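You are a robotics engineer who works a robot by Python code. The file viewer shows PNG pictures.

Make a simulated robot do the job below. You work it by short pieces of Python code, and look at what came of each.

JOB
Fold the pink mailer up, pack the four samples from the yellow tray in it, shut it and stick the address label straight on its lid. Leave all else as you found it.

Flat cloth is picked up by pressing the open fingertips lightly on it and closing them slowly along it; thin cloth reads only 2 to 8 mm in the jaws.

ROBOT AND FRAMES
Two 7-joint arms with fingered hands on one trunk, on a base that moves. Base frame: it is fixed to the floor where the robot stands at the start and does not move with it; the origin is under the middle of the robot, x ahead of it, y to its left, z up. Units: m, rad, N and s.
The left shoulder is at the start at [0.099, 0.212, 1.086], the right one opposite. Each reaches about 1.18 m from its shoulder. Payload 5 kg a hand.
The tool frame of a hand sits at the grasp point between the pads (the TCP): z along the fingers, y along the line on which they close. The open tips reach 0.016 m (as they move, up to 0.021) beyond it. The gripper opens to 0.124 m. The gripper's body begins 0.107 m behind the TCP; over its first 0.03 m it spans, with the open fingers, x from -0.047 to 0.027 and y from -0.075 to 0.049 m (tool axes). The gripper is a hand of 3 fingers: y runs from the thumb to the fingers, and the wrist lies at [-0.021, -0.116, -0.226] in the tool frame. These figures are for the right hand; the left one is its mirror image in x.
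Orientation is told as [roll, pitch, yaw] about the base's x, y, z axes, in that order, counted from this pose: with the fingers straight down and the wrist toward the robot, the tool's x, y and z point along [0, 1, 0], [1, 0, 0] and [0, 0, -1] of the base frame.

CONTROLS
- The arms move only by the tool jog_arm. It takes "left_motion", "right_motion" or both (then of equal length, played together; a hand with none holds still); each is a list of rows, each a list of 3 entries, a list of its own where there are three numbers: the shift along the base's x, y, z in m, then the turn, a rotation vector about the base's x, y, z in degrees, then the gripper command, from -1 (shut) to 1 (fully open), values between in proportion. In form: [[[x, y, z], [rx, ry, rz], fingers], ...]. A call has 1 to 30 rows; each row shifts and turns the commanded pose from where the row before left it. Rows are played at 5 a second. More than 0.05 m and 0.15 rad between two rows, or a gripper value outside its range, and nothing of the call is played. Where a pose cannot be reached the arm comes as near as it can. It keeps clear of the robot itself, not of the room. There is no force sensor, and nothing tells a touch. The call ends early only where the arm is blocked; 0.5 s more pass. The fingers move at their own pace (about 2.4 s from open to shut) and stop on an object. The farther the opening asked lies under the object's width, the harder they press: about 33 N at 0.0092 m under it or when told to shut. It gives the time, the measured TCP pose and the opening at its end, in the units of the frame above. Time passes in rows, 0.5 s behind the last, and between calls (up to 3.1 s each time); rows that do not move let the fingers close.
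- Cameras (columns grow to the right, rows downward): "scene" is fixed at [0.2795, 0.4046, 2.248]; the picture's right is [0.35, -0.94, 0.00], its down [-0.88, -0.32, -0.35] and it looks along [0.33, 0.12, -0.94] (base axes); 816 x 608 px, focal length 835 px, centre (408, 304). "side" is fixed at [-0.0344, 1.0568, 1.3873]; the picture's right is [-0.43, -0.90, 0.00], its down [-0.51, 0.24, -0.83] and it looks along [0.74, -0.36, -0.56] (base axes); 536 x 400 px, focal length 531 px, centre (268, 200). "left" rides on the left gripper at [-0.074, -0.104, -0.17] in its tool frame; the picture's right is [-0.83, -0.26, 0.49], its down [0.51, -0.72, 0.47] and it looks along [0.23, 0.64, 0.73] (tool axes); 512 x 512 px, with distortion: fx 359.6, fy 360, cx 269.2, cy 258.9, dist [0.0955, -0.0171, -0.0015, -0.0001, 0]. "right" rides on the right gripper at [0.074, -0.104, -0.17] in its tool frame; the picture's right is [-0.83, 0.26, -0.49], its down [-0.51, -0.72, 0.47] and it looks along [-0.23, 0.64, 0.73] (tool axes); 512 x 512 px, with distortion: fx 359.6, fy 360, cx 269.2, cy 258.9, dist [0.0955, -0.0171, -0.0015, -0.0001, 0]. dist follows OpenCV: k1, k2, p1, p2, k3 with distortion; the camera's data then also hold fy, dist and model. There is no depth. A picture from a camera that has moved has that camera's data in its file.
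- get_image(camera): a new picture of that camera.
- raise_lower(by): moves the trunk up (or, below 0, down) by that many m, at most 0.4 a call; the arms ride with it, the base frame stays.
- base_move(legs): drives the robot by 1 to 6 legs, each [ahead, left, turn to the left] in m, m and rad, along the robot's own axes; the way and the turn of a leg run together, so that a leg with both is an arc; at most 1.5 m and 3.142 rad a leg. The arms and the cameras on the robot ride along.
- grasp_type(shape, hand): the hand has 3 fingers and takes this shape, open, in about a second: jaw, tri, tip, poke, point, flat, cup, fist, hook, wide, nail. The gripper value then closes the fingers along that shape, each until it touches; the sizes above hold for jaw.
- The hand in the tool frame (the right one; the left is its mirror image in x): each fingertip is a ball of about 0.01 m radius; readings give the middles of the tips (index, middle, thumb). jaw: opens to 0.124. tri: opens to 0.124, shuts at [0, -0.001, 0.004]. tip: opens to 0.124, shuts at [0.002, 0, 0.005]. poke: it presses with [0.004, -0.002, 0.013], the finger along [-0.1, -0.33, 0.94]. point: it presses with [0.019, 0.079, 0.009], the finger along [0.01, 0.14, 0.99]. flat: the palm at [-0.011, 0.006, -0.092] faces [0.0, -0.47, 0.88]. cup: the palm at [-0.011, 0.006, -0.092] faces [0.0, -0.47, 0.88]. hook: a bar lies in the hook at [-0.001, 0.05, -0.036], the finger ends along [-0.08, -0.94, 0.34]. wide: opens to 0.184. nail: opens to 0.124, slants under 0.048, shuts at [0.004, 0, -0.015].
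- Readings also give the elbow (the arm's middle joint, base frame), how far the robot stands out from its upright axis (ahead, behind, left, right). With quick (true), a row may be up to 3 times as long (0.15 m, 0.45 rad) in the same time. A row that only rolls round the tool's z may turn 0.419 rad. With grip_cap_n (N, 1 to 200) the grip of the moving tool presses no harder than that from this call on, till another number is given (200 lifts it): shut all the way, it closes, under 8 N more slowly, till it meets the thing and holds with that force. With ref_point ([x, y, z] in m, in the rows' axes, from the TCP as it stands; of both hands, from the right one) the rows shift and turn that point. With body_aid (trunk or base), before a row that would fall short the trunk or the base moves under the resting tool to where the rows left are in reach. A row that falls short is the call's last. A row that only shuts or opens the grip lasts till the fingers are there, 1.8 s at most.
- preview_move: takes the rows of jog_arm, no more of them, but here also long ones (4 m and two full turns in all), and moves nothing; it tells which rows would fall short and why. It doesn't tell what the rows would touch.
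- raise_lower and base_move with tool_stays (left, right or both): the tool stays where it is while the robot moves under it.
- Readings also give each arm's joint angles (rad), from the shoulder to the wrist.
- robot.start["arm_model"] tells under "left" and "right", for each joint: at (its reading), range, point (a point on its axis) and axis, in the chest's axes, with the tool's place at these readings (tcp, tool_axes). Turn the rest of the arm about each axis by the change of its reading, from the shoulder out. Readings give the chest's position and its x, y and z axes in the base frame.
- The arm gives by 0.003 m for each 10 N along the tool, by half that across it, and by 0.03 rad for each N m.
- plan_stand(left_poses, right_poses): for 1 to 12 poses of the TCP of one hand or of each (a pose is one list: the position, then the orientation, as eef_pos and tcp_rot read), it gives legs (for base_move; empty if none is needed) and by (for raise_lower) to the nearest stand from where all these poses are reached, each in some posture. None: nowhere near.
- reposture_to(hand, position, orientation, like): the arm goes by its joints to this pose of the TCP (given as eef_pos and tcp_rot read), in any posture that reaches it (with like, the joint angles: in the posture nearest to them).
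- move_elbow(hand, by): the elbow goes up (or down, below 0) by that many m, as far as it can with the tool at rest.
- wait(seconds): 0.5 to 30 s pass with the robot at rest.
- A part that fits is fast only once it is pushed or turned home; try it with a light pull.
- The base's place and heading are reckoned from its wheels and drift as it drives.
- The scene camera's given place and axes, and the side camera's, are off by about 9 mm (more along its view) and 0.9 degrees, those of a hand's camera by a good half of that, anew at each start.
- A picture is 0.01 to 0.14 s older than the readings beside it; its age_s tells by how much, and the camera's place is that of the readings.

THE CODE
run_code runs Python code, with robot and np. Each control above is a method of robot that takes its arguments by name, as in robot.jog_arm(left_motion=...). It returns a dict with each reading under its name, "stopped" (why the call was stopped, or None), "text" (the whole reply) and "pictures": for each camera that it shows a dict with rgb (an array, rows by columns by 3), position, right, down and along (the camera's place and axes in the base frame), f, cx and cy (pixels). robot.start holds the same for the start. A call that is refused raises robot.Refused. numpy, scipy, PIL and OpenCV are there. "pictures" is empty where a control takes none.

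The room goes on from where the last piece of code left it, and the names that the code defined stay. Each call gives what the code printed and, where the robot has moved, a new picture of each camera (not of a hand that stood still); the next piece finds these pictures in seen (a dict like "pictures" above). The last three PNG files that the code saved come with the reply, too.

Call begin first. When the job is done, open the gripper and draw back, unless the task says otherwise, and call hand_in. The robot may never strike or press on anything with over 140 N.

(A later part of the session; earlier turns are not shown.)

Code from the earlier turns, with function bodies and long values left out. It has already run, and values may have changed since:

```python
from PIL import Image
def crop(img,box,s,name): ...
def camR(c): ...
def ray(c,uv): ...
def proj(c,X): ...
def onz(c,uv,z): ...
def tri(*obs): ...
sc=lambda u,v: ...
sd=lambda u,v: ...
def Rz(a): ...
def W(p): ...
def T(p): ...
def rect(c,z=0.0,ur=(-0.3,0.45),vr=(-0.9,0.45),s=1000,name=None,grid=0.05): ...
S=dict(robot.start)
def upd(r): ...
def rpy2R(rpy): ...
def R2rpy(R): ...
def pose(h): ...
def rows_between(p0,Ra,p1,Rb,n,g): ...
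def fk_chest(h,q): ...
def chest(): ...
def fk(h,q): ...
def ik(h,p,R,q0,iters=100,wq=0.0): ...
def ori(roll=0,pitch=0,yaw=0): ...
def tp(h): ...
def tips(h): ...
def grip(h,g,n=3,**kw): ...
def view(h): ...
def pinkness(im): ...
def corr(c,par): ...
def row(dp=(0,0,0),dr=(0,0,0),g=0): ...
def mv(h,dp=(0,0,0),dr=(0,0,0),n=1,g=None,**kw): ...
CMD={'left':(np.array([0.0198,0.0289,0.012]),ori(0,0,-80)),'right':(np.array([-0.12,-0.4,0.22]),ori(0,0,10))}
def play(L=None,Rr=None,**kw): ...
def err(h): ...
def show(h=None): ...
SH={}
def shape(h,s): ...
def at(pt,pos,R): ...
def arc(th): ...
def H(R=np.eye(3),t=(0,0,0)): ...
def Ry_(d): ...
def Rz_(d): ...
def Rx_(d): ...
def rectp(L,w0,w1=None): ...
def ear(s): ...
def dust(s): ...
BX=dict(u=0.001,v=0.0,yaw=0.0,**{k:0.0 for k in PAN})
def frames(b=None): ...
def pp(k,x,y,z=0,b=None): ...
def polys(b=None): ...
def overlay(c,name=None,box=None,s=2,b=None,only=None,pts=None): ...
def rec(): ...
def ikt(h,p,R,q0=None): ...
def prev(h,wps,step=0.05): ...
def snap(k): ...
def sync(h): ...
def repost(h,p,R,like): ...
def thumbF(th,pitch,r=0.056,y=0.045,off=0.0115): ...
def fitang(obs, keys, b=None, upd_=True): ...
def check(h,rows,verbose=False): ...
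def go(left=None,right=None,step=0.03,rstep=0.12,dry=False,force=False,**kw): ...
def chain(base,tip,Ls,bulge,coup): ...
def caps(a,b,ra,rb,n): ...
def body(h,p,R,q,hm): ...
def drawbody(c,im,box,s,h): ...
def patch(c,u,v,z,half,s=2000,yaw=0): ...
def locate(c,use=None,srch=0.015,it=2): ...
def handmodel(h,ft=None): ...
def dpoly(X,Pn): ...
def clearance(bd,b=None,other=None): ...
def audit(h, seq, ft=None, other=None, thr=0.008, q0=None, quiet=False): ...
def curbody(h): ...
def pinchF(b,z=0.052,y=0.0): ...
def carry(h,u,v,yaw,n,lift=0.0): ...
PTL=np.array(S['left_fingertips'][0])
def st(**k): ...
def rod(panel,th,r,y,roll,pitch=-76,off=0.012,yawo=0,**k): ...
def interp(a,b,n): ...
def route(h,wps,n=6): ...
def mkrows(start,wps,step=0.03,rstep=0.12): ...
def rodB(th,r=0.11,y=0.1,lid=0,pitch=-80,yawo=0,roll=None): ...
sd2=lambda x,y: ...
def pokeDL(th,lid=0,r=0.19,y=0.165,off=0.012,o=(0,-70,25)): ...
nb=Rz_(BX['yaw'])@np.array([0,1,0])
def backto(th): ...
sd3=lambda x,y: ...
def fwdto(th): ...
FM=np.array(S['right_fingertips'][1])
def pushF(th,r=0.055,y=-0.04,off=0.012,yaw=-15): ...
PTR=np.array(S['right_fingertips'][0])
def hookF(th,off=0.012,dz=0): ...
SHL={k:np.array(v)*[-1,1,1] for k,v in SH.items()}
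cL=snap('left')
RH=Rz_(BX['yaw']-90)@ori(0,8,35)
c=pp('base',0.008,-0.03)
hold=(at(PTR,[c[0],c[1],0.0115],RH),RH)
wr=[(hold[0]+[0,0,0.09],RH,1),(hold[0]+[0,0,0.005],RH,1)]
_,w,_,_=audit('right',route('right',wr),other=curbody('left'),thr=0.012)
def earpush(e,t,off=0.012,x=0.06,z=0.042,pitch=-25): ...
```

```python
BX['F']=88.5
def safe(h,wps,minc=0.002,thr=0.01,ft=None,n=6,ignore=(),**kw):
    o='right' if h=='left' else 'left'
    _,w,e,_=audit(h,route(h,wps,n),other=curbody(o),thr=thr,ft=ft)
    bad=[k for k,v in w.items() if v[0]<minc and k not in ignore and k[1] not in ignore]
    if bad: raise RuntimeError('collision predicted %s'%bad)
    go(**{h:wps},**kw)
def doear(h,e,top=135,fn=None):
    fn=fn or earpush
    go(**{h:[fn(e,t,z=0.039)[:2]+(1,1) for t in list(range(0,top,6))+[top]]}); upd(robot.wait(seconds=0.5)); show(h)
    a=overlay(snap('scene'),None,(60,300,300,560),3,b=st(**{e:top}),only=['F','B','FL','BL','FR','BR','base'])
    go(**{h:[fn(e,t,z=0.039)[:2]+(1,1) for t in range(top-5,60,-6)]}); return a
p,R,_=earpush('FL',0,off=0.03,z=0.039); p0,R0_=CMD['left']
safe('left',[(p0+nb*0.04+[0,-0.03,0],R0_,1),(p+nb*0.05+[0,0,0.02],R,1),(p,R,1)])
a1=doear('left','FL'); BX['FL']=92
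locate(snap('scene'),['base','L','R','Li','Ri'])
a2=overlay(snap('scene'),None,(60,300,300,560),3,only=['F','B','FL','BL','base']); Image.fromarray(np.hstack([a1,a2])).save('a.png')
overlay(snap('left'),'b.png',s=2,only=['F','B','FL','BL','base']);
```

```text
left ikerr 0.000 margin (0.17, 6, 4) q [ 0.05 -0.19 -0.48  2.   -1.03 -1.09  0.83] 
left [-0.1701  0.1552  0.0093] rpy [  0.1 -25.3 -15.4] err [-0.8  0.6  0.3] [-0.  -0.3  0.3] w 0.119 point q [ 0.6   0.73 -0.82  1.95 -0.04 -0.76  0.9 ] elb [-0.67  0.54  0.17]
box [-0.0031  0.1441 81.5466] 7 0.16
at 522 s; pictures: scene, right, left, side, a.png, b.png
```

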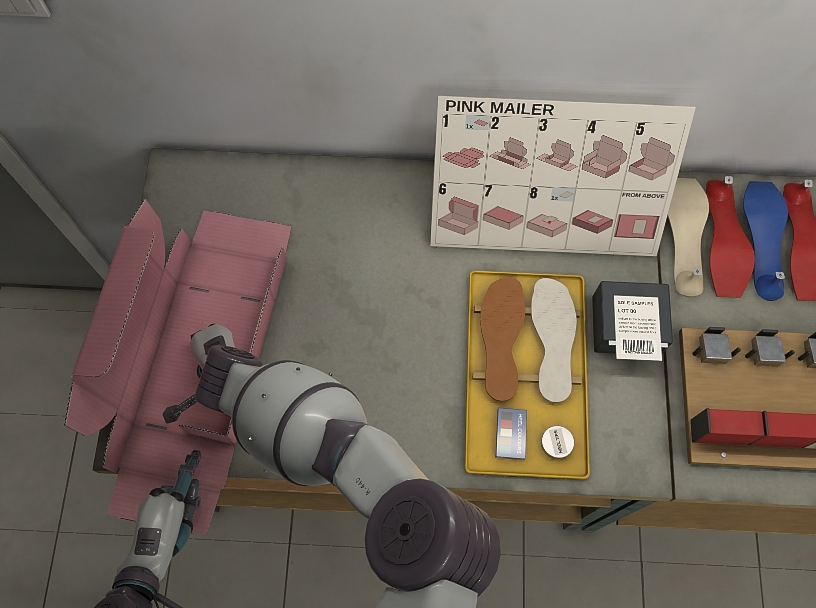

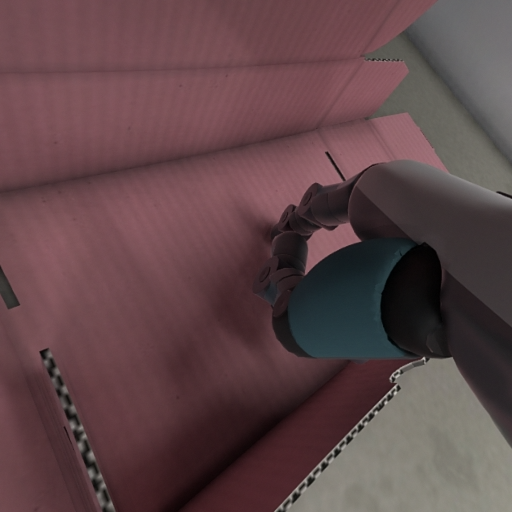

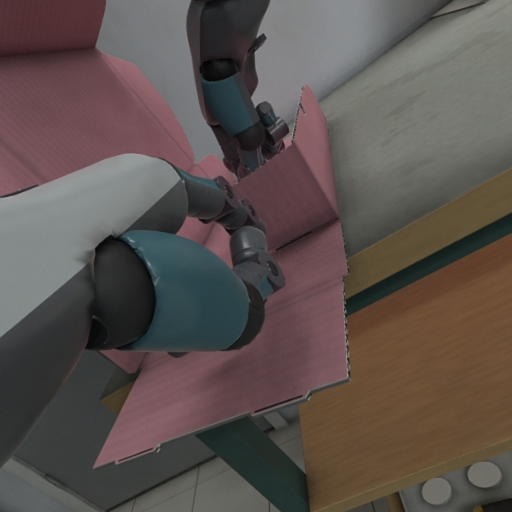

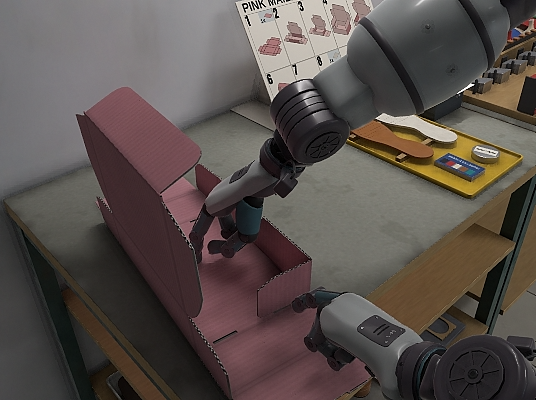

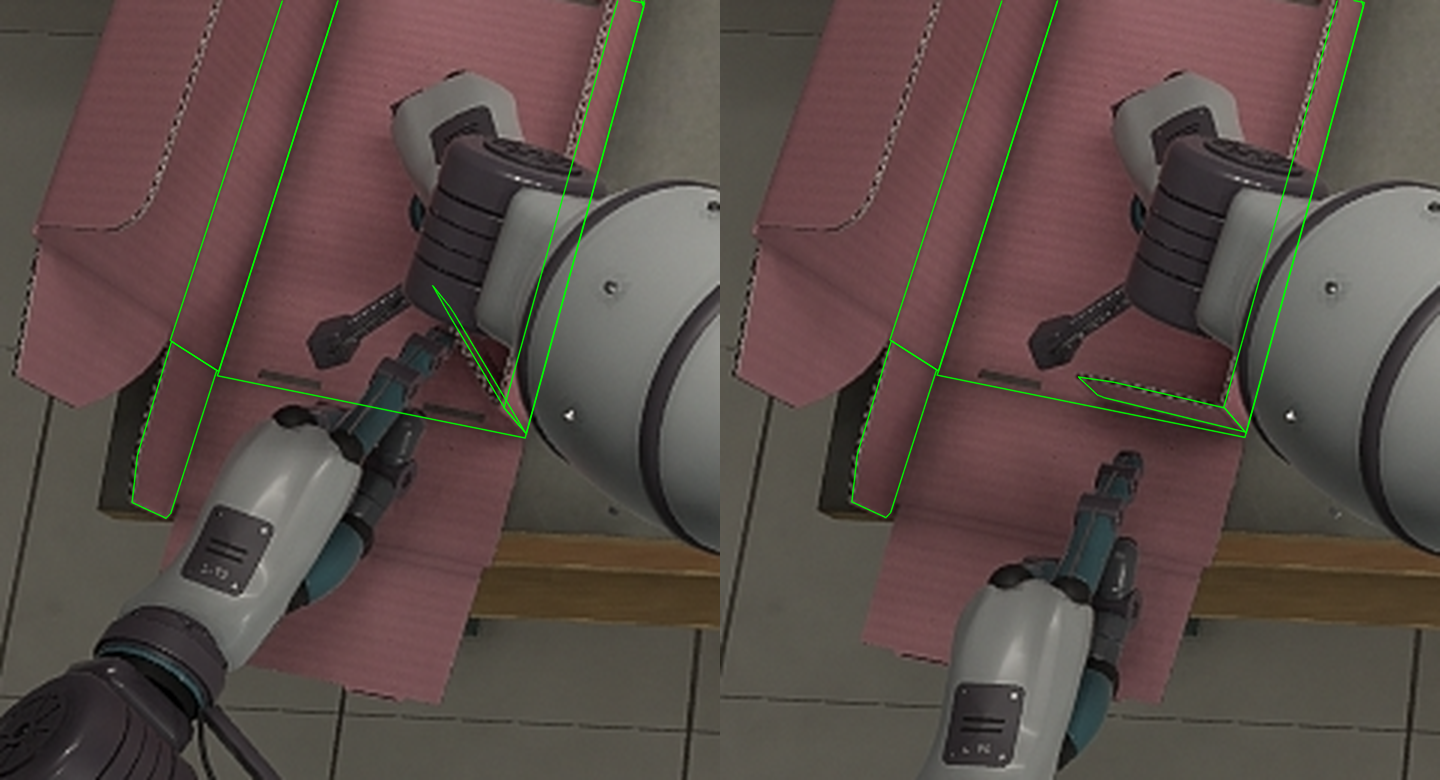

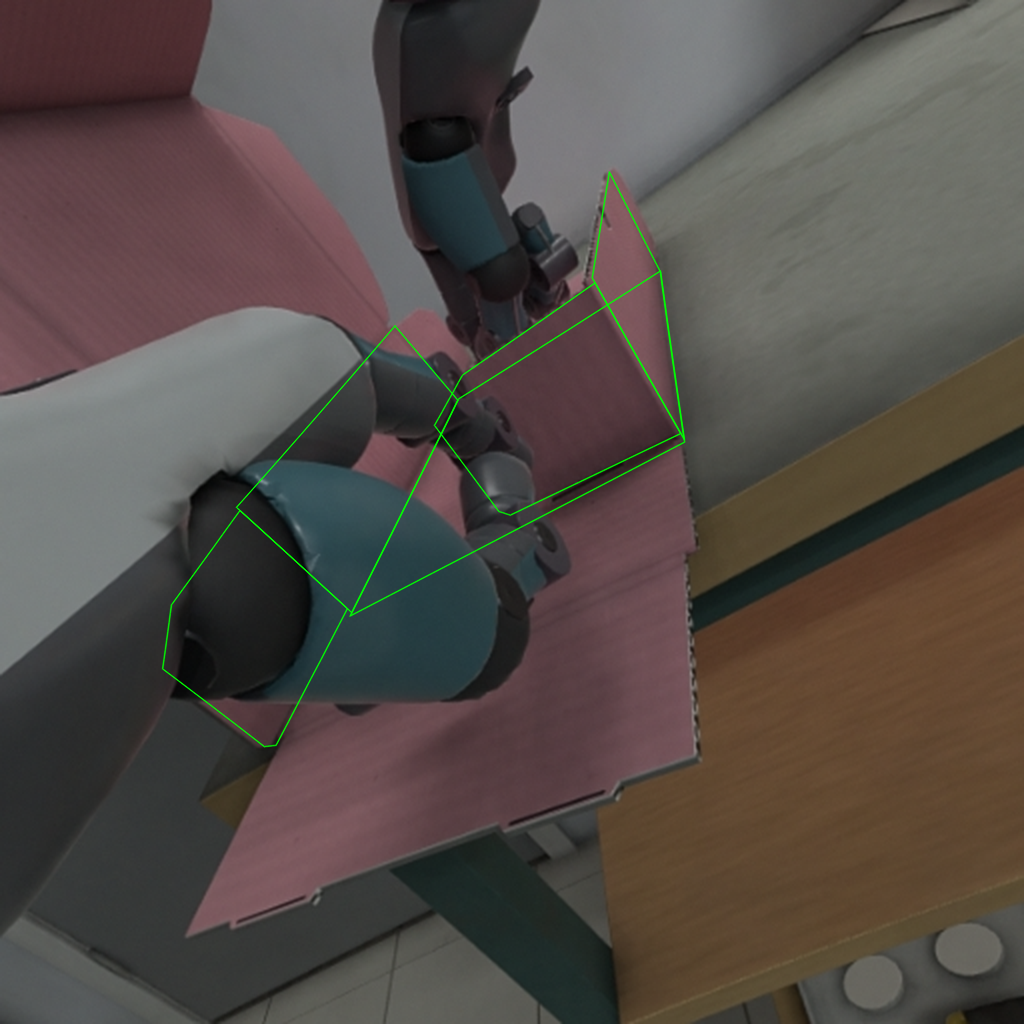

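```python
p,R,_=earpush('BL',0,off=0.03,z=0.039); p0,R0_=CMD['left']
safe('left',[(p0+nb*0.09+[0,0,0.02],R0_,1),(p+nb*0.06+[0,0,0.02],R,1),(p,R,1)])
a1=doear('left','BL',136); BX['BL']=92
mv('left',nb*0.08+[0,0,0.03],n=4)
locate(snap('scene'),['base','L','R','Li','Ri'])
a2=overlay(snap('scene'),None,(60,300,300,560),3,only=['F','B','FL','BL','base']); Image.fromarray(np.hstack([a1,a2])).save('a.png')
cS=snap('side'); overlay(cS,'b.png',(50,60,400,400),3);
```

```text
left ikerr 0.000 margin (0.21, 5, 4) q [ 1.27  1.23 -1.67  1.71  0.12  0.21  1.03] 
left [-0.164   0.2212  0.0112] rpy [ -0.2 -25.1   0.1] err [-0.7  1.   0.6] [-0.2 -0.1  0. ] w 0.1191 point q [ 0.67  0.82 -0.94  1.96 -0.2  -0.96  1.26] elb [-0.66  0.57  0.21]
box [-0.0029  0.144  81.56  ] 5 0.24
at 536 s; pictures: scene, left, side, a.png, b.png
```

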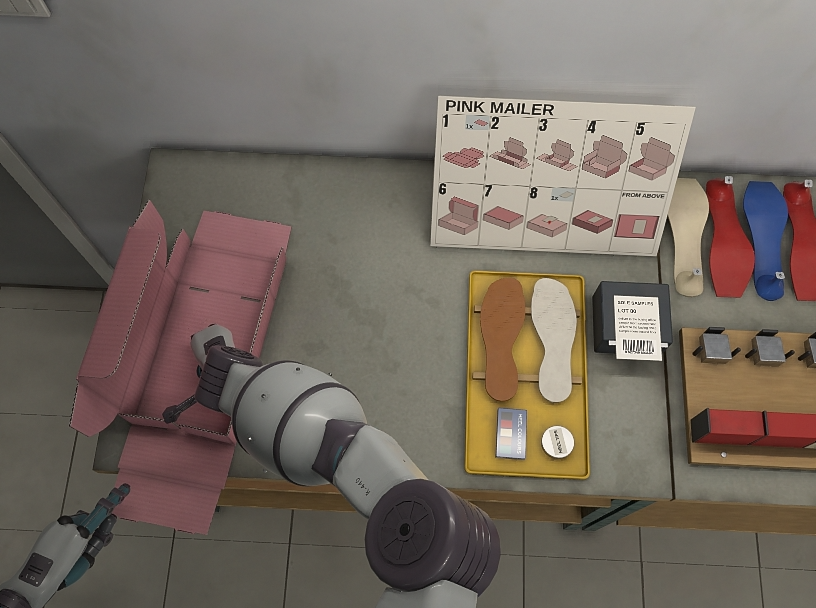

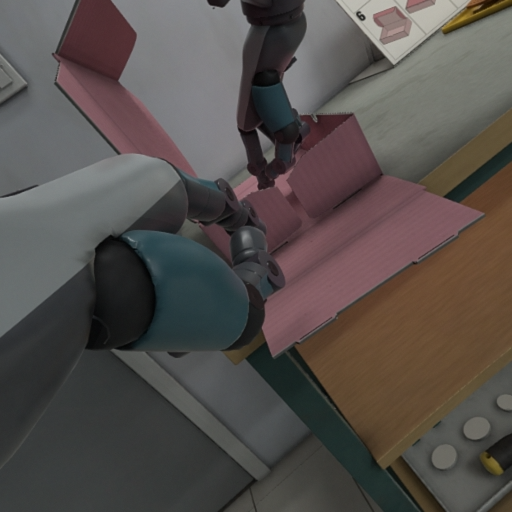

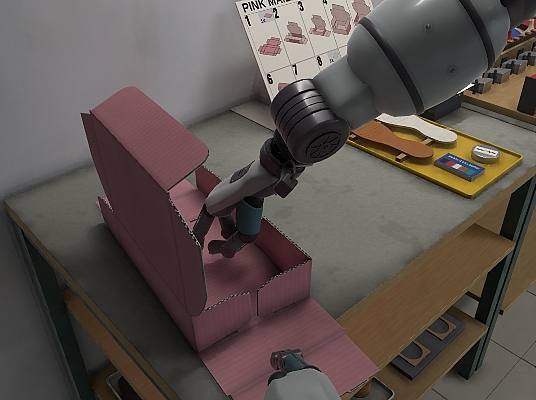

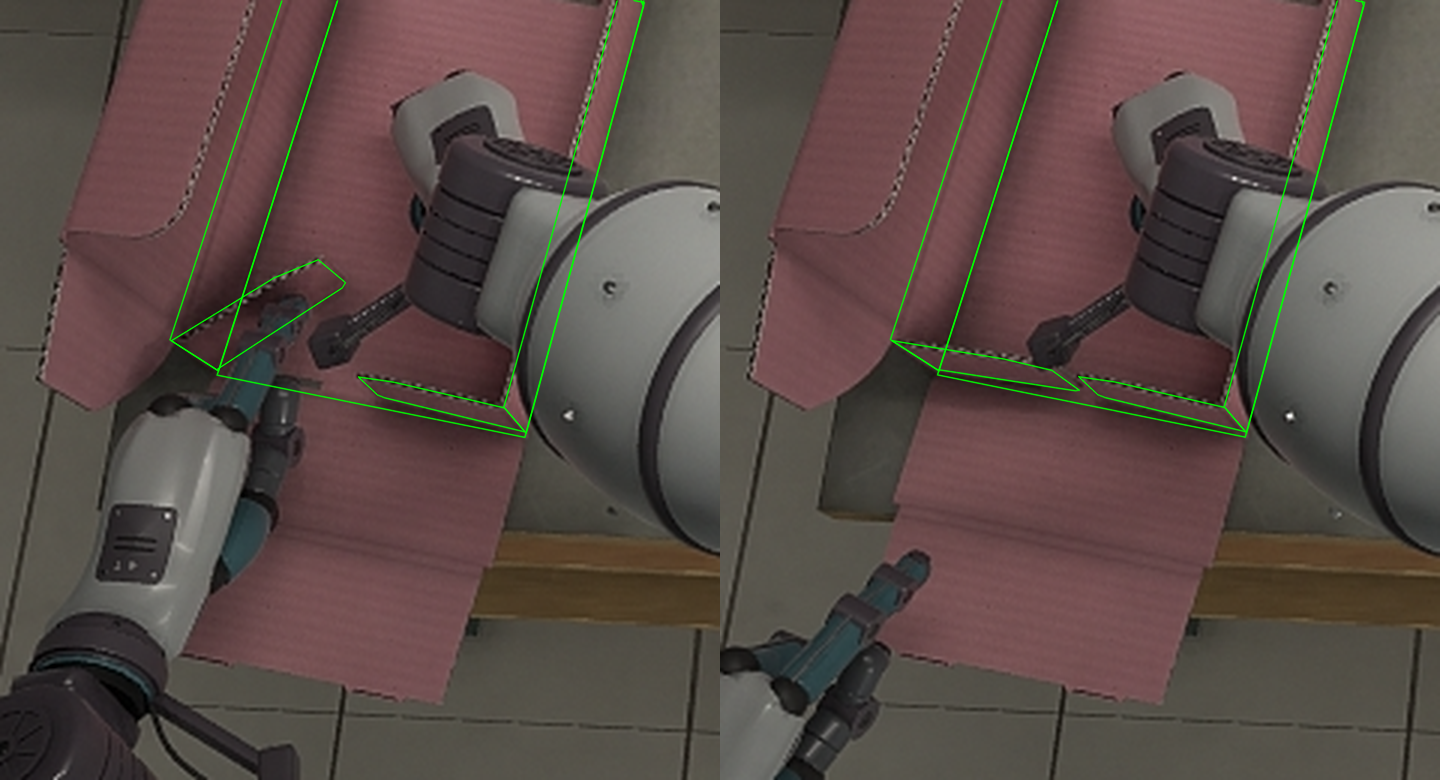

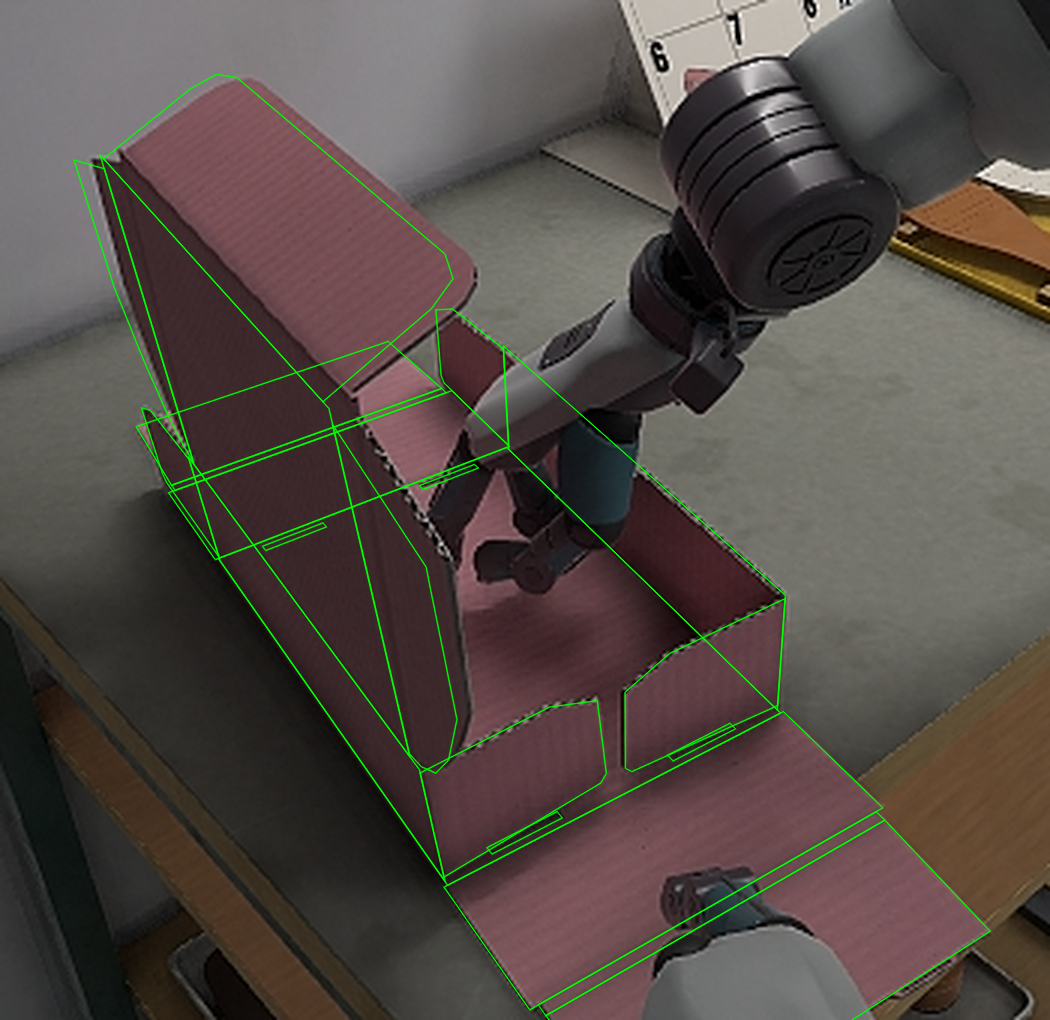

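```python
BX.update(B=87,lid=2)
def jawtips(h,g):
    hd=0.01+0.031*(g+1); m=1 if h=='right' else -1
    return np.array([[m*0.008,hd,0.005],[-m*0.016,hd,0.005],[0,-hd,0.003]])
def sidepose(h,side,L,sig,r=0.044,zt=None,D=None,pitch=None,u0=0.0,toff=0.0118,foff=0.0118):
    b=st(**{side:L,side+'s':sig/2,side+'i':sig/2}); Rb=Rz_(BX['yaw']+(-90 if side=='L' else 90))
    yy=-u0 if side=='L' else u0
    f=pp(side+'i',r,yy,-foff,b)
    if pitch is None:
        D0=np.linalg.norm(f-pp(side,zt,yy,-toff,b)); D=max(0.02,round(D0/0.005)*0.005)
        o=pp(side,0,yy,-toff,b); e=pp(side,1,yy,-toff,b)-o; s=(f-o)@e; hh=np.linalg.norm(f-o-s*e)
        if D<hh: D=hh
        cands=[s-np.sqrt(D*D-hh*hh),s+np.sqrt(D*D-hh*hh)]; zz=min(cands,key=lambda z:abs(z-zt))
        if abs(zz-zt)>0.008: zz=zt; D=D0
        d=Rb.T@(f-(o+zz*e)); pitch=-np.degrees(np.arctan2(d[2],d[0]))
    g=(D/2-0.01)/0.031-1; R=Rb@ori(0,pitch,0)
    return at([0,D/2,0.0045],f,R),R,b,float(np.clip(g,-1,1)),pitch
def sideplan(h,side,u0=0.0):
    A=[sidepose(h,side,L,min(18,L*0.5),D=0.05 if L<62 else (0.06 if L<70 else 0.07 if L<78 else 0.08),pitch=-92,u0=u0) for L in range(0,89,4)]
    Bp=[sidepose(h,side,90,s,zt=0.043 if s<150 else 0.038,u0=u0) for s in range(18,181,6)]
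    return A,Bp
def audit2(h,seq,other=None,thr=0.008,q0=None):
    q=q0; W_={}; mm=9; em=0
    for i,s in enumerate(seq):
        q,w,e,m=audit(h,[s[:3]],ft=jawtips(h,s[3]),other=other,thr=thr,q0=q,quiet=True); em=max(em,e); mm=min(mm,m[0])
        for k,v in w.items():
            if v[0]<W_.get(k,(9,))[0]: W_[k]=(v[0],i)
    print(h,'ikerr %.3f'%em,'margin',mm,q.round(2),'; '.join('%s-%s %.0f@%d'%(k[0],k[1],v[0]*1000,v[1]) for k,v in sorted(W_.items(),key=lambda x:x[1][0]))); return q
A,Bp=sideplan('left','L')
print([(round(s[3],2),round(s[4])) for s in Bp]); print(A[0][0],A[-1][0],Bp[0][0])
q=audit2('left',A,other=curbody('right'),q0=[0.34,0.35,0,0.92,0,1.08,0.38]); q=audit2('left',Bp,other=curbody('right'),q0=q)
```

```text
[(0.05, -80), (0.05, -76), (0.05, -73), (0.05, -69), (0.05, -66), (0.05, -63), (0.05, -59), (0.05, -56), (-0.03, -51), (-0.03, -48), (-0.03, -45), (-0.03, -43), (-0.11, -37), (-0.11, -35), (-0.19, -28), (-0.19, -27), (-0.19, -28), (-0.27, -20), (-0.32, -16), (-0.35, -15), (-0.42, -9), (-0.47, -5), (-0.52, -5), (-0.58, 0), (-0.64, 2), (-0.68, 16), (-0.76, 13), (-0.84, 9)]
[-0.2627  0.1825 -0.0359] [-0.1406  0.1644  0.0863] [-0.145   0.1651  0.0854]
left ikerr 0.000 margin 0.42 [ 0.24  0.02 -0.08  1.5  -0.07  0.78  0.11] middle-Li -12@4; index-Li -12@0; middletip-Li -10@0; thumbtip-L -9@22; indextip-Li -6@0; thumbtip-FL -3@22; thumbtip-BL -3@22; thumbtip-Ls 8@17
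left ikerr 0.000 margin 0.31 [ 0.68  0.17 -0.28  1.72  0.22 -1.59  0.16] palm-OTHER -16@25; wrist-OTHER -9@25; thumb-OTHER -0@25; middletip-Li 0@0; indextip-Li 0@0; thumbtip-L 0@25; camera-OTHER 0@25; indextip-FL 1@27; middletip-BL 1@27; thumbtip-Li 6@27; wrist-tuck 6@25; indextip-L 6@27; middletip-L 6@27; thumbtip-FL 7@25; thumbtip-BL 7@27; indextip-BL 7@27; index-OTHER 9@12; middle-OTHER 24@12; indextip-OTHER 27@14
at 536 s; pictures: none, as the robot has not moved
```

```python
def sideplan(h,side,u0=0.0):
    A=[sidepose(h,side,L,min(18,L*0.5),D=0.05 if L<62 else (0.06 if L<70 else 0.07 if L<78 else 0.08),pitch=float(np.interp(L,[0,40,70,88],[-100,-100,-88,-78])),u0=u0) for L in range(0,89,4)]
    Bp=[]
    for s in range(18,181,6):
        x=sidepose(h,side,90,s,zt=0.043 if s<140 else 0.038,u0=u0)
        if x[4]>-3:
            b=x[2]; D=np.linalg.norm((pp(side+'i',0.044,0,-0.0118,b)-pp(side,0.04,0,-0.0118,b))[:2]); x=sidepose(h,side,90,s,D=round(D/0.005)*0.005,pitch=-3,u0=u0)
        Bp.append(x)
    return A,Bp
A,Bp=sideplan('left','L',0.005)
for u,y,o in ((0.03,-0.04,(0,8,70)),(0.025,-0.04,(0,8,60))):
    R=Rz_(BX['yaw']-90)@ori(*o); c=pp('base',u,y); hd_=(at(PTR,[c[0],c[1],0.0115],R),R); qR,*_=audit('right',[hd_+(None,)],thr=0.015); ob=body('right',*hd_,qR,handmodel('right'))
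    q=audit2('left',A,other=ob,q0=[0.34,0.35,0,0.92,0,1.08,0.38]); q=audit2('left',Bp,other=ob,q0=q)
print([(round(s[3],2),round(s[4])) for s in Bp])
```

```text
right ikerr 0.000 margin (0.58, 0, 2) q [ 1.64  0.18 -1.85  0.84  1.91 -0.75 -0.54] indextip-base -1@0; indextip-table 1@0
left ikerr 0.000 margin 0.43 [ 0.16  0.06 -0.1   1.72 -0.08  0.4   0.15] middle-Li -12@2; index-Li -11@0; middletip-Li -8@0; indextip-Li -5@0; thumbtip-L 6@22
left ikerr 0.000 margin 0.45 [ 0.56  0.21 -0.27  1.83  0.19 -1.36  0.18] thumbtip-L -1@23; middletip-Li 0@0; indextip-Li 0@0; indextip-FL 1@27; middletip-BL 2@27; indextip-BL 4@27; thumbtip-BL 5@23; indextip-L 7@27; middletip-L 7@27; thumbtip-Li 7@27; thumbtip-FL 8@23
right ikerr 0.000 margin (0.6, 0, 3) q [ 1.7   0.22 -1.97  0.98  1.79 -0.64 -0.18] indextip-base -1@0; indextip-table 1@0
left ikerr 0.000 margin 0.43 [ 0.16  0.06 -0.1   1.72 -0.08  0.4   0.15] middle-Li -12@2; index-Li -11@0; middletip-Li -8@0; indextip-Li -5@0; thumbtip-L 6@22
left ikerr 0.000 margin 0.45 [ 0.56  0.21 -0.27  1.83  0.19 -1.36  0.18] thumbtip-L -1@23; middletip-Li 0@0; indextip-Li 0@0; indextip-FL 1@27; middletip-BL 2@27; indextip-BL 4@27; thumbtip-BL 5@23; indextip-L 7@27; middletip-L 7@27; thumbtip-Li 7@27; thumbtip-FL 8@23
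[(0.05, -80), (0.05, -76), (0.05, -73), (0.05, -69), (0.05, -66), (0.05, -63), (0.05, -59), (0.05, -56), (-0.03, -51), (-0.03, -48), (-0.03, -45), (-0.03, -43), (-0.11, -37), (-0.11, -35), (-0.19, -28), (-0.19, -27), (-0.19, -28), (-0.27, -20), (-0.32, -16), (-0.35, -15), (-0.42, -9), (-0.44, -16), (-0.52, -5), (-0.6, -3), (-0.6, -3), (-0.68, -3), (-0.76, -3), (-0.84, -3)]
at 536 s; pictures: none, as the robot has not moved
```

```python
RH=Rz_(BX['yaw']-90)@ori(0,8,62); c=pp('base',0.025,-0.04); hold=(at(PTR,[c[0],c[1],0.0115],RH),RH)
mv('right',(0,0,0.03),n=4)
safe('right',[(hold[0]+[0,0,0.02],RH,1),(hold[0]+[0,0,0.005],RH,1)]); go(right=[(hold[0]+[0,0,-0.009],RH,1,5)]); show('right')
mv('left',nb*0.08+[0,0,0.04],n=4); shape('left','jaw'); g0=A[0][3]; grip('left',g0,2); print(S['left_fingertips'],jawtips('left',g0))
locate(snap('scene'),['base','L','R','Li','Ri']); A,Bp=sideplan('left','L',0.005)
p,R=A[0][:2]
wl=[(p+nb*0.1+[0,0,0.02],R,g0),(p+nb*0.08+[0,0,-0.022],R,g0),(p+[0,0,-0.022],R,g0)]
prev('left',wl+[(s[0],s[1],s[3]) for s in (A+Bp)[::2]])
safe('left',wl,force=True); show('left')
```

```text
right ikerr 0.000 margin (0.43, 0, 3) q [ 1.69  0.22 -1.93  0.98  1.79 -0.67 -0.24] indextip-base 3@11; indextip-table 6@11
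right [0.0086 0.0918 0.019 ] rpy [ 0.2  6.7 53.4] err [-1.4  1.3  6.2] [ 1.2 -0.6 -0.2] w 0.1189 point q [ 1.67  0.23 -1.91  0.97  1.78 -0.65 -0.24] elb [-0.34 -0.25  0.43]
[[-0.0086, 0.0254, 0.0057], [0.0152, 0.0251, 0.0047], [0.0004, -0.0251, 0.0031]] [[-0.008  0.025  0.005]
 [ 0.016  0.025  0.005]
 [ 0.    -0.025  0.003]]
box [-0.0028  0.1441 81.5885] 5 0.09
every row is in reach
left ikerr 0.000 margin (0.17, 0, 4) q [ 0.4   0.43 -0.91  1.13 -2.36 -1.53  2.77] middle-Li 2@17
Traceback (most recent call last):
  File "code75", line 10, in <module>
    safe('left',wl,force=True); show('left')
    ~~~~^^^^^^^^^^^^^^^^^^^^^^
  File "code71", line 7, in safe
    if bad: raise RuntimeError('collision predicted %s'%bad)
            ^^^^^^^^^^^^^^^^^^^^^^^^^^^^^^^^^^^^^^^^^^^^^^^^
RuntimeError: collision predicted [('middle', 'Li')]
at 545 s; pictures: scene, right, left, side
```

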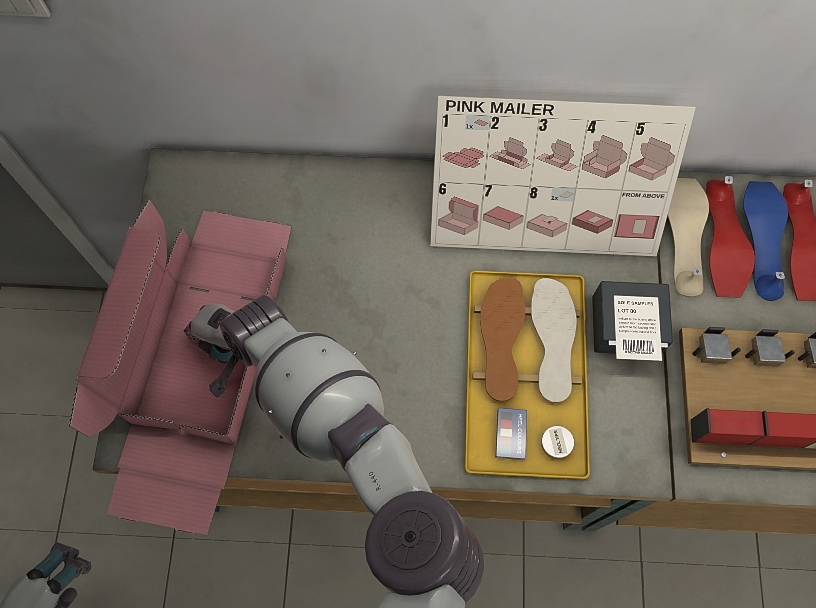

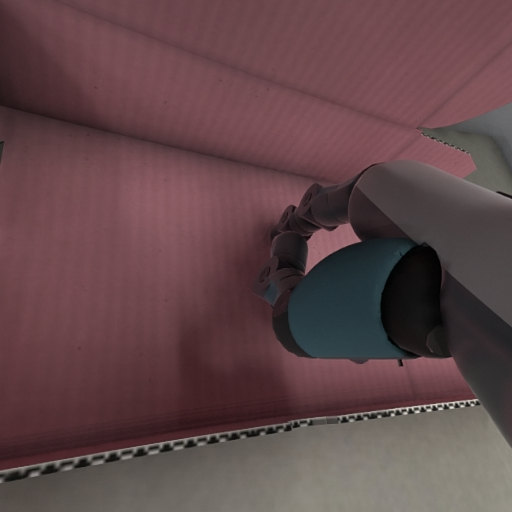

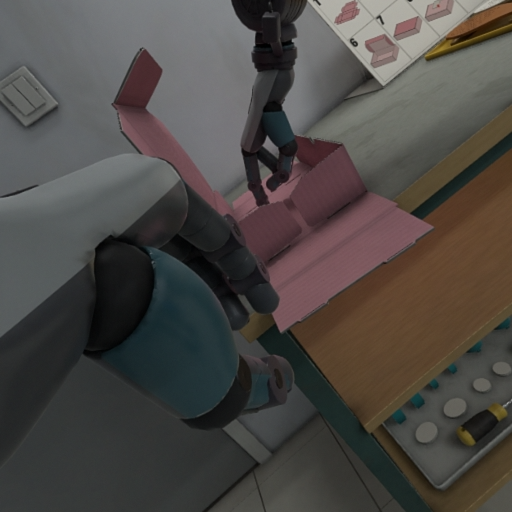

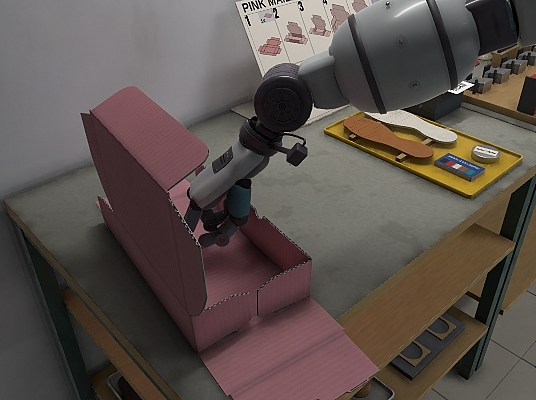

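```python
wl=[(p+nb*0.1+[0,0,0.02],R,g0),(p+nb*0.08+[0,0,-0.032],R,g0),(p+[0,0,-0.032],R,g0)]
safe('left',wl,force=True); show('left')
seqw=lambda Q:[(s[0],s[1],s[3],1) for s in Q]
go(left=[(p,R,g0,5)]+seqw(A[:12]),force=True); show('left')
a1=overlay(snap('side'),None,(50,100,400,400),2.2,b=A[11][2],only=['L','Ls','Li','base'])
go(left=seqw(A[12:]),force=True); show()
a2=overlay(snap('side'),None,(50,100,400,400),2.2,b=A[-1][2],only=['L','Ls','Li','base']); Image.fromarray(np.hstack([a1,a2])).save('a.png')
```

```text
left ikerr 0.000 margin (0.17, 0, 4) q [ 0.41  0.42 -0.91  1.09 -2.36 -1.55  2.79] 
left [-0.261   0.1872 -0.067 ] rpy [-179.9  -80.   171.5] err [-2.7  0.2  1.2] [-0. -0.  0.] w 0.0296 jaw q [ 0.43  0.44 -0.99  1.1  -2.3  -1.58  2.76] elb [-0.72  0.42  0.09]
left [-0.2265  0.1807  0.0655] rpy [-178.6  -81.4  170.2] err [-3.1 -1.1  0.4] [-0.2 -0.2  0. ] w 0.0292 jaw q [ 0.42  0.59 -0.92  1.52 -2.2  -1.31  2.58] elb [-0.73  0.48  0.11]
left [-0.1501  0.172   0.0888] rpy [ -0.2 -78.3  -8. ] err [-0.8  1.2  0.6] [-0.1 -0.3  0.2] w 0.0612 jaw q [ 0.44  0.62 -0.81  1.72 -1.84 -0.84  2.32] elb [-0.72  0.5   0.12]
right [0.0092 0.0933 0.0183] rpy [ 0.3  6.8 53.4] err [-0.7  2.9  5.5] [ 1.2 -0.5 -0.2] w 0.119 point q [ 1.66  0.22 -1.91  0.97  1.78 -0.65 -0.24] elb [-0.34 -0.25  0.43]
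at 556 s; pictures: scene, right, left, side, a.png
```

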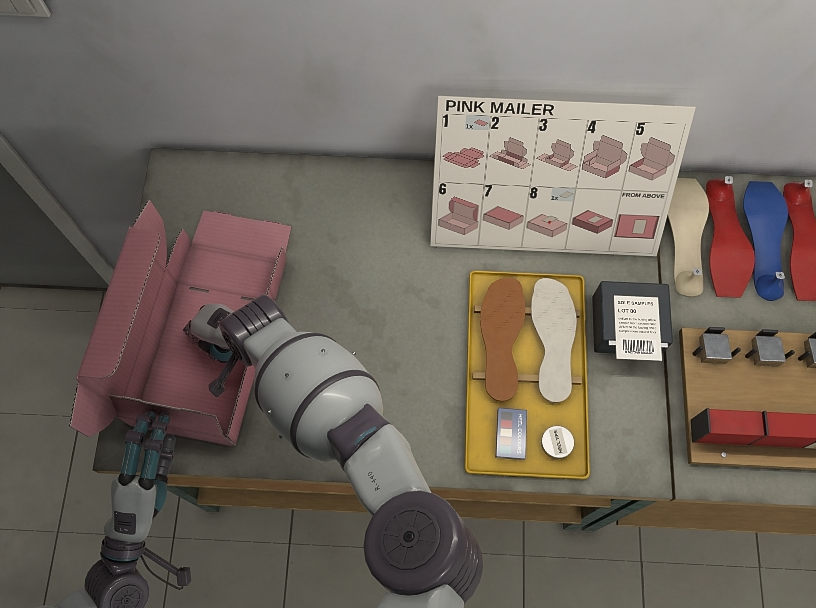

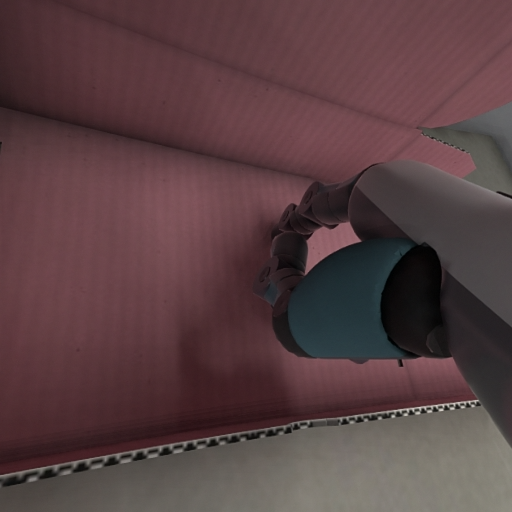

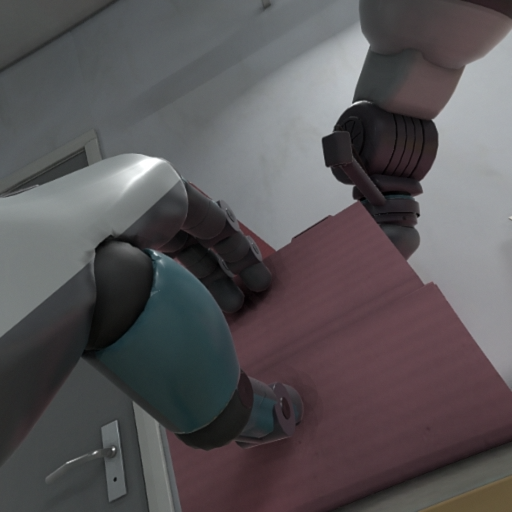

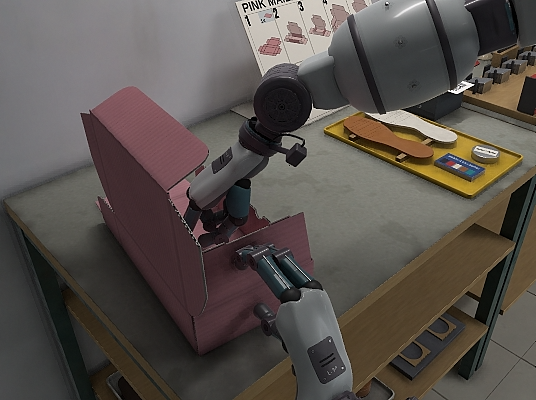

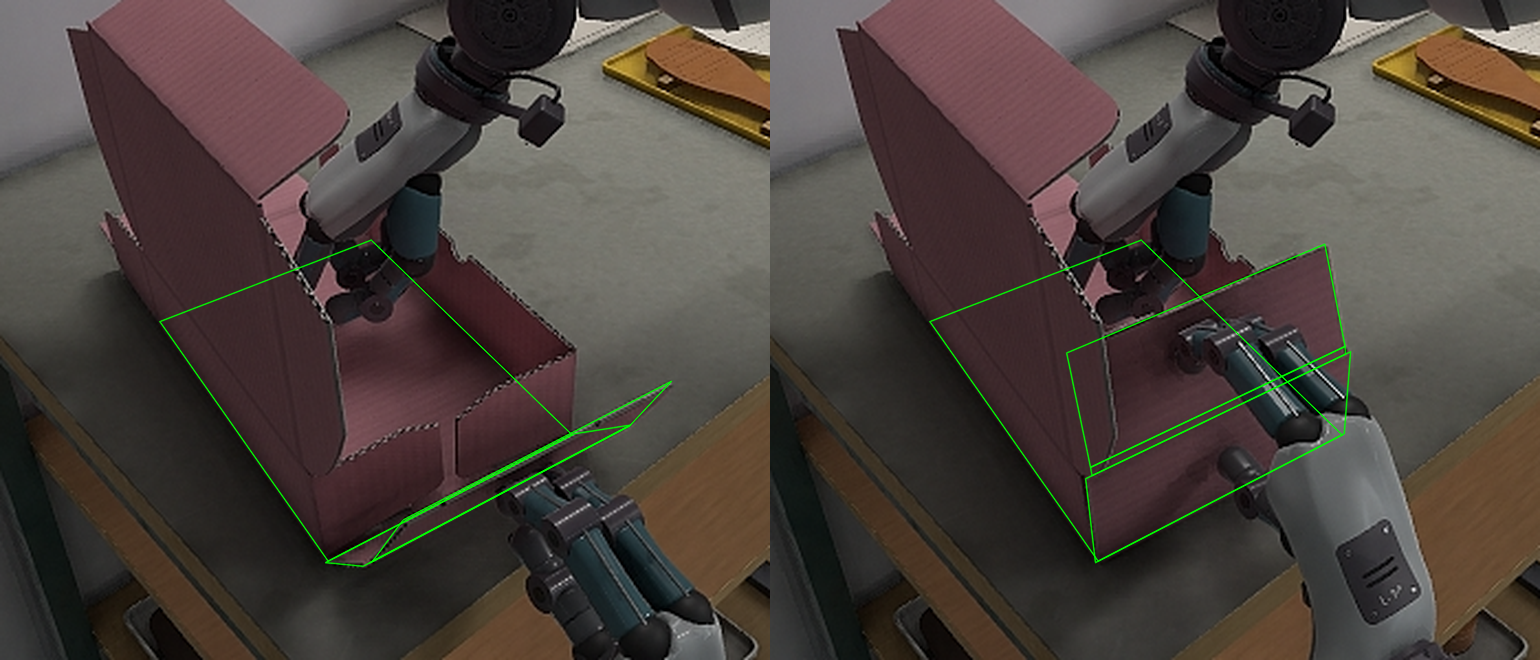

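```python
seqw2=lambda Q:[(s[0],s[1],s[3],2) for s in Q]
go(left=seqw2(Bp[:13]),force=True); show()
a1=overlay(snap('side'),None,(130,150,400,400),2.8,b=Bp[12][2],only=['L','Ls','Li','base'])
locate(snap('scene'),['base','R','Ri'])
go(left=seqw2(Bp[13:21]),force=True); show()
a2=overlay(snap('side'),None,(130,150,400,400),2.8,b=Bp[20][2],only=['L','Ls','Li','base']); Image.fromarray(np.hstack([a1,a2])).save('a.png')
```

```text
left [-0.1219  0.1676  0.0728] rpy [  0.  -37.2  -8.4] err [-1.6  1.1  0.7] [-0.1 -0.4  0. ] w 0.0556 jaw q [ 0.69  0.74 -0.89  1.94 -0.35 -0.79  1.23] elb [-0.65  0.55  0.19]
right [0.0098 0.0935 0.0184] rpy [ 0.3  6.8 53.2] err [-0.2  3.1  5.6] [ 1.2 -0.5 -0.4] w 0.0 point q [ 1.66  0.22 -1.91  0.97  1.78 -0.65 -0.24] elb [-0.34 -0.25  0.43]
box [-0.0017  0.1435 81.7797] 3 0.31
left [-0.1206  0.1686  0.0536] rpy [ 0.3 -9.  -8.4] err [-0.1  2.   1. ] [ 0.3 -0.5  0. ] w 0.038 jaw q [ 0.97  0.74 -1.02  1.86  0.36 -1.09  0.9 ] elb [-0.56  0.54  0.25]
right [0.0098 0.0936 0.0184] rpy [ 0.3  6.6 53.1] err [-0.1  3.2  5.6] [ 1.3 -0.6 -0.5] w 0.0 point q [ 1.66  0.22 -1.91  0.97  1.78 -0.65 -0.24] elb [-0.34 -0.25  0.43]
at 565 s; pictures: scene, right, left, side, a.png
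```

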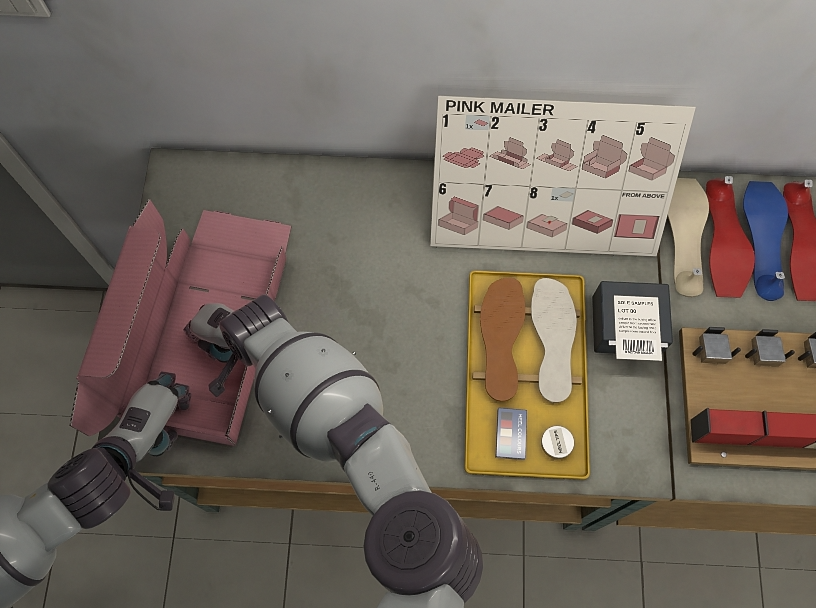

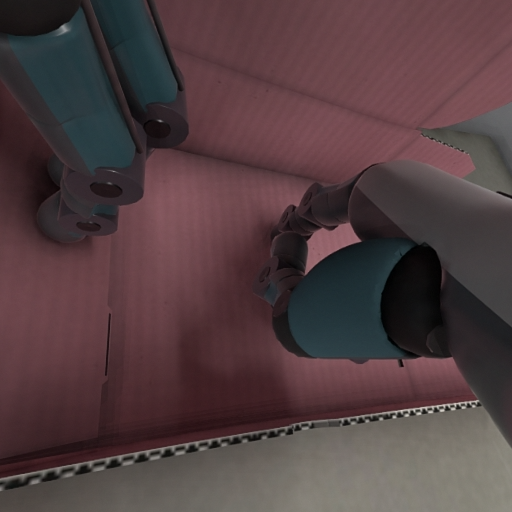

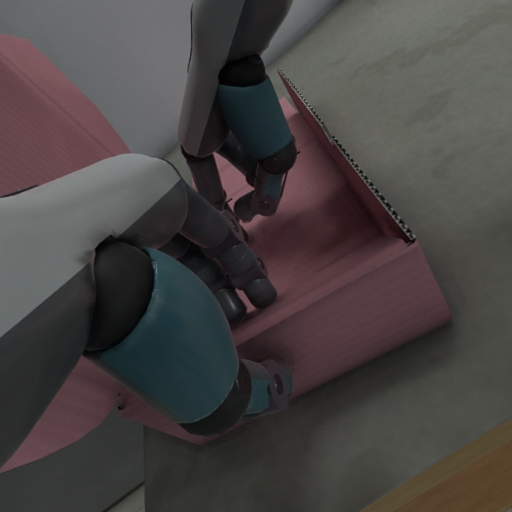

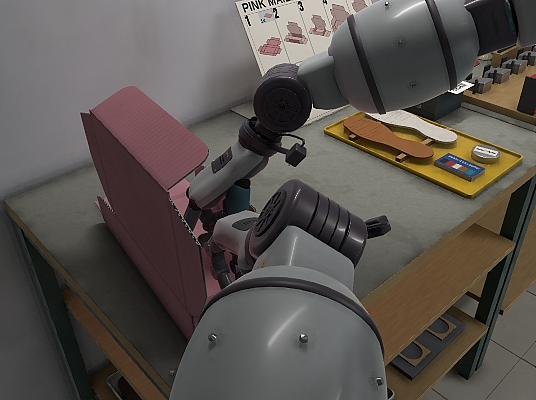

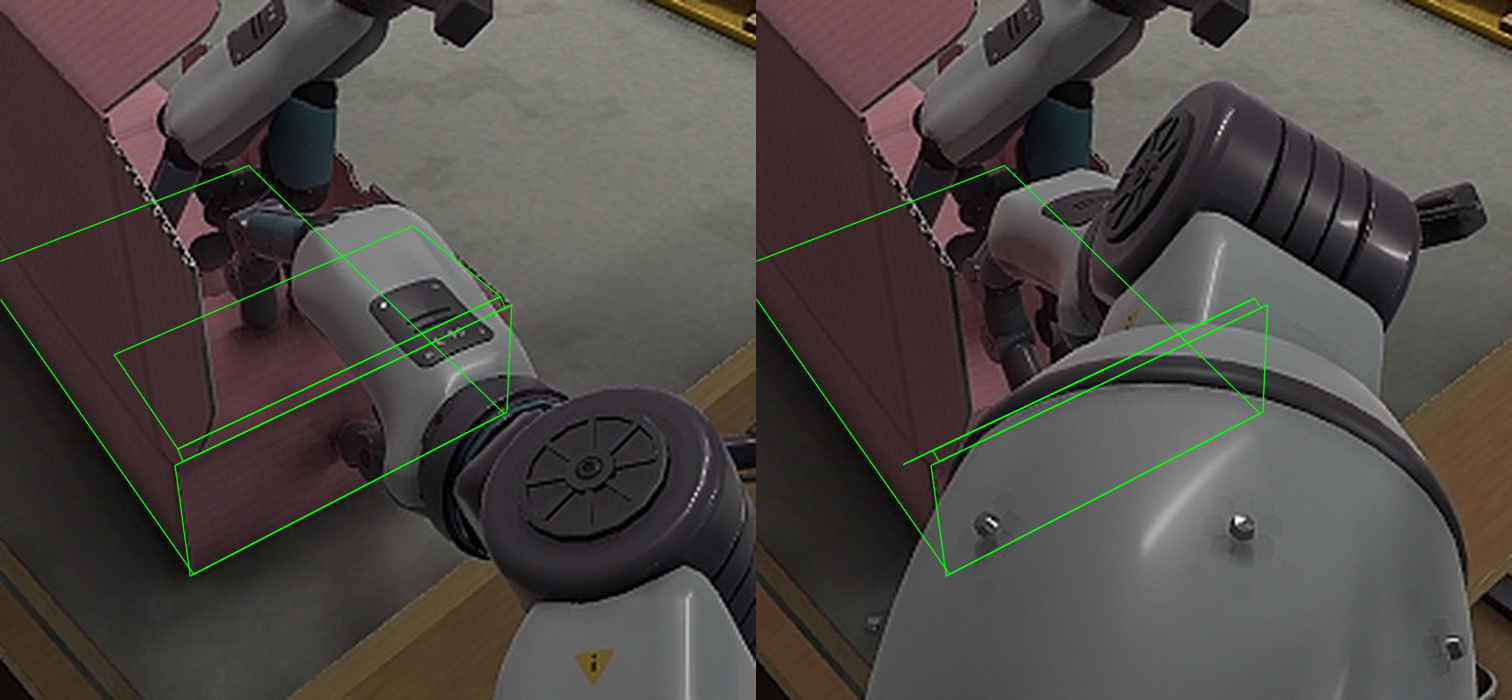

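```python
Q=[s for i,s in enumerate(Bp[21:]) if i!=0]
go(left=seqw2(Q),force=True,grip_cap_n=25); show('left'); print(S['left_fingertips'])
c1=snap('right')
grip('left',-1,3); show('left'); print(S['left_fingertips'])
c2=snap('right')
grip('left',-0.3,2); show('left')
c3=snap('left')
Image.fromarray(np.hstack([c1['rgb'],c2['rgb'],c3['rgb']])).save('a.png')
```

```text
left [-0.1321  0.1692  0.0385] rpy [-0.3 -3.4 -8.2] err [1.  0.8 3.8] [-0.3 -0.3  0.2] w 0.0274 jaw q [ 1.    0.73 -1.04  1.83  0.46 -1.13  0.87] elb [-0.55  0.54  0.25]
[[-0.009, 0.0237, 0.0049], [0.0156, 0.0241, 0.0049], [-0.0015, -0.0157, 0.0011]]
left [-0.1321  0.1694  0.0384] rpy [-0.2 -3.6 -8.2] err [1.  1.  3.7] [-0.3 -0.5  0.2] w 0.0252 jaw q [ 1.    0.73 -1.04  1.83  0.46 -1.13  0.87] elb [-0.55  0.54  0.25]
[[-0.0088, 0.0219, 0.0048], [0.0154, 0.0235, 0.0037], [-0.0014, -0.0148, 0.0002]]
left [-0.1329  0.1695  0.036 ] rpy [-0.1 -3.2 -8.3] err [0.1 1.  1.3] [-0.1 -0.1  0.1] w 0.0467 jaw q [ 1.    0.73 -1.05  1.83  0.46 -1.13  0.87] elb [-0.55  0.54  0.25]
at 571 s; pictures: scene, left, side, a.png
```

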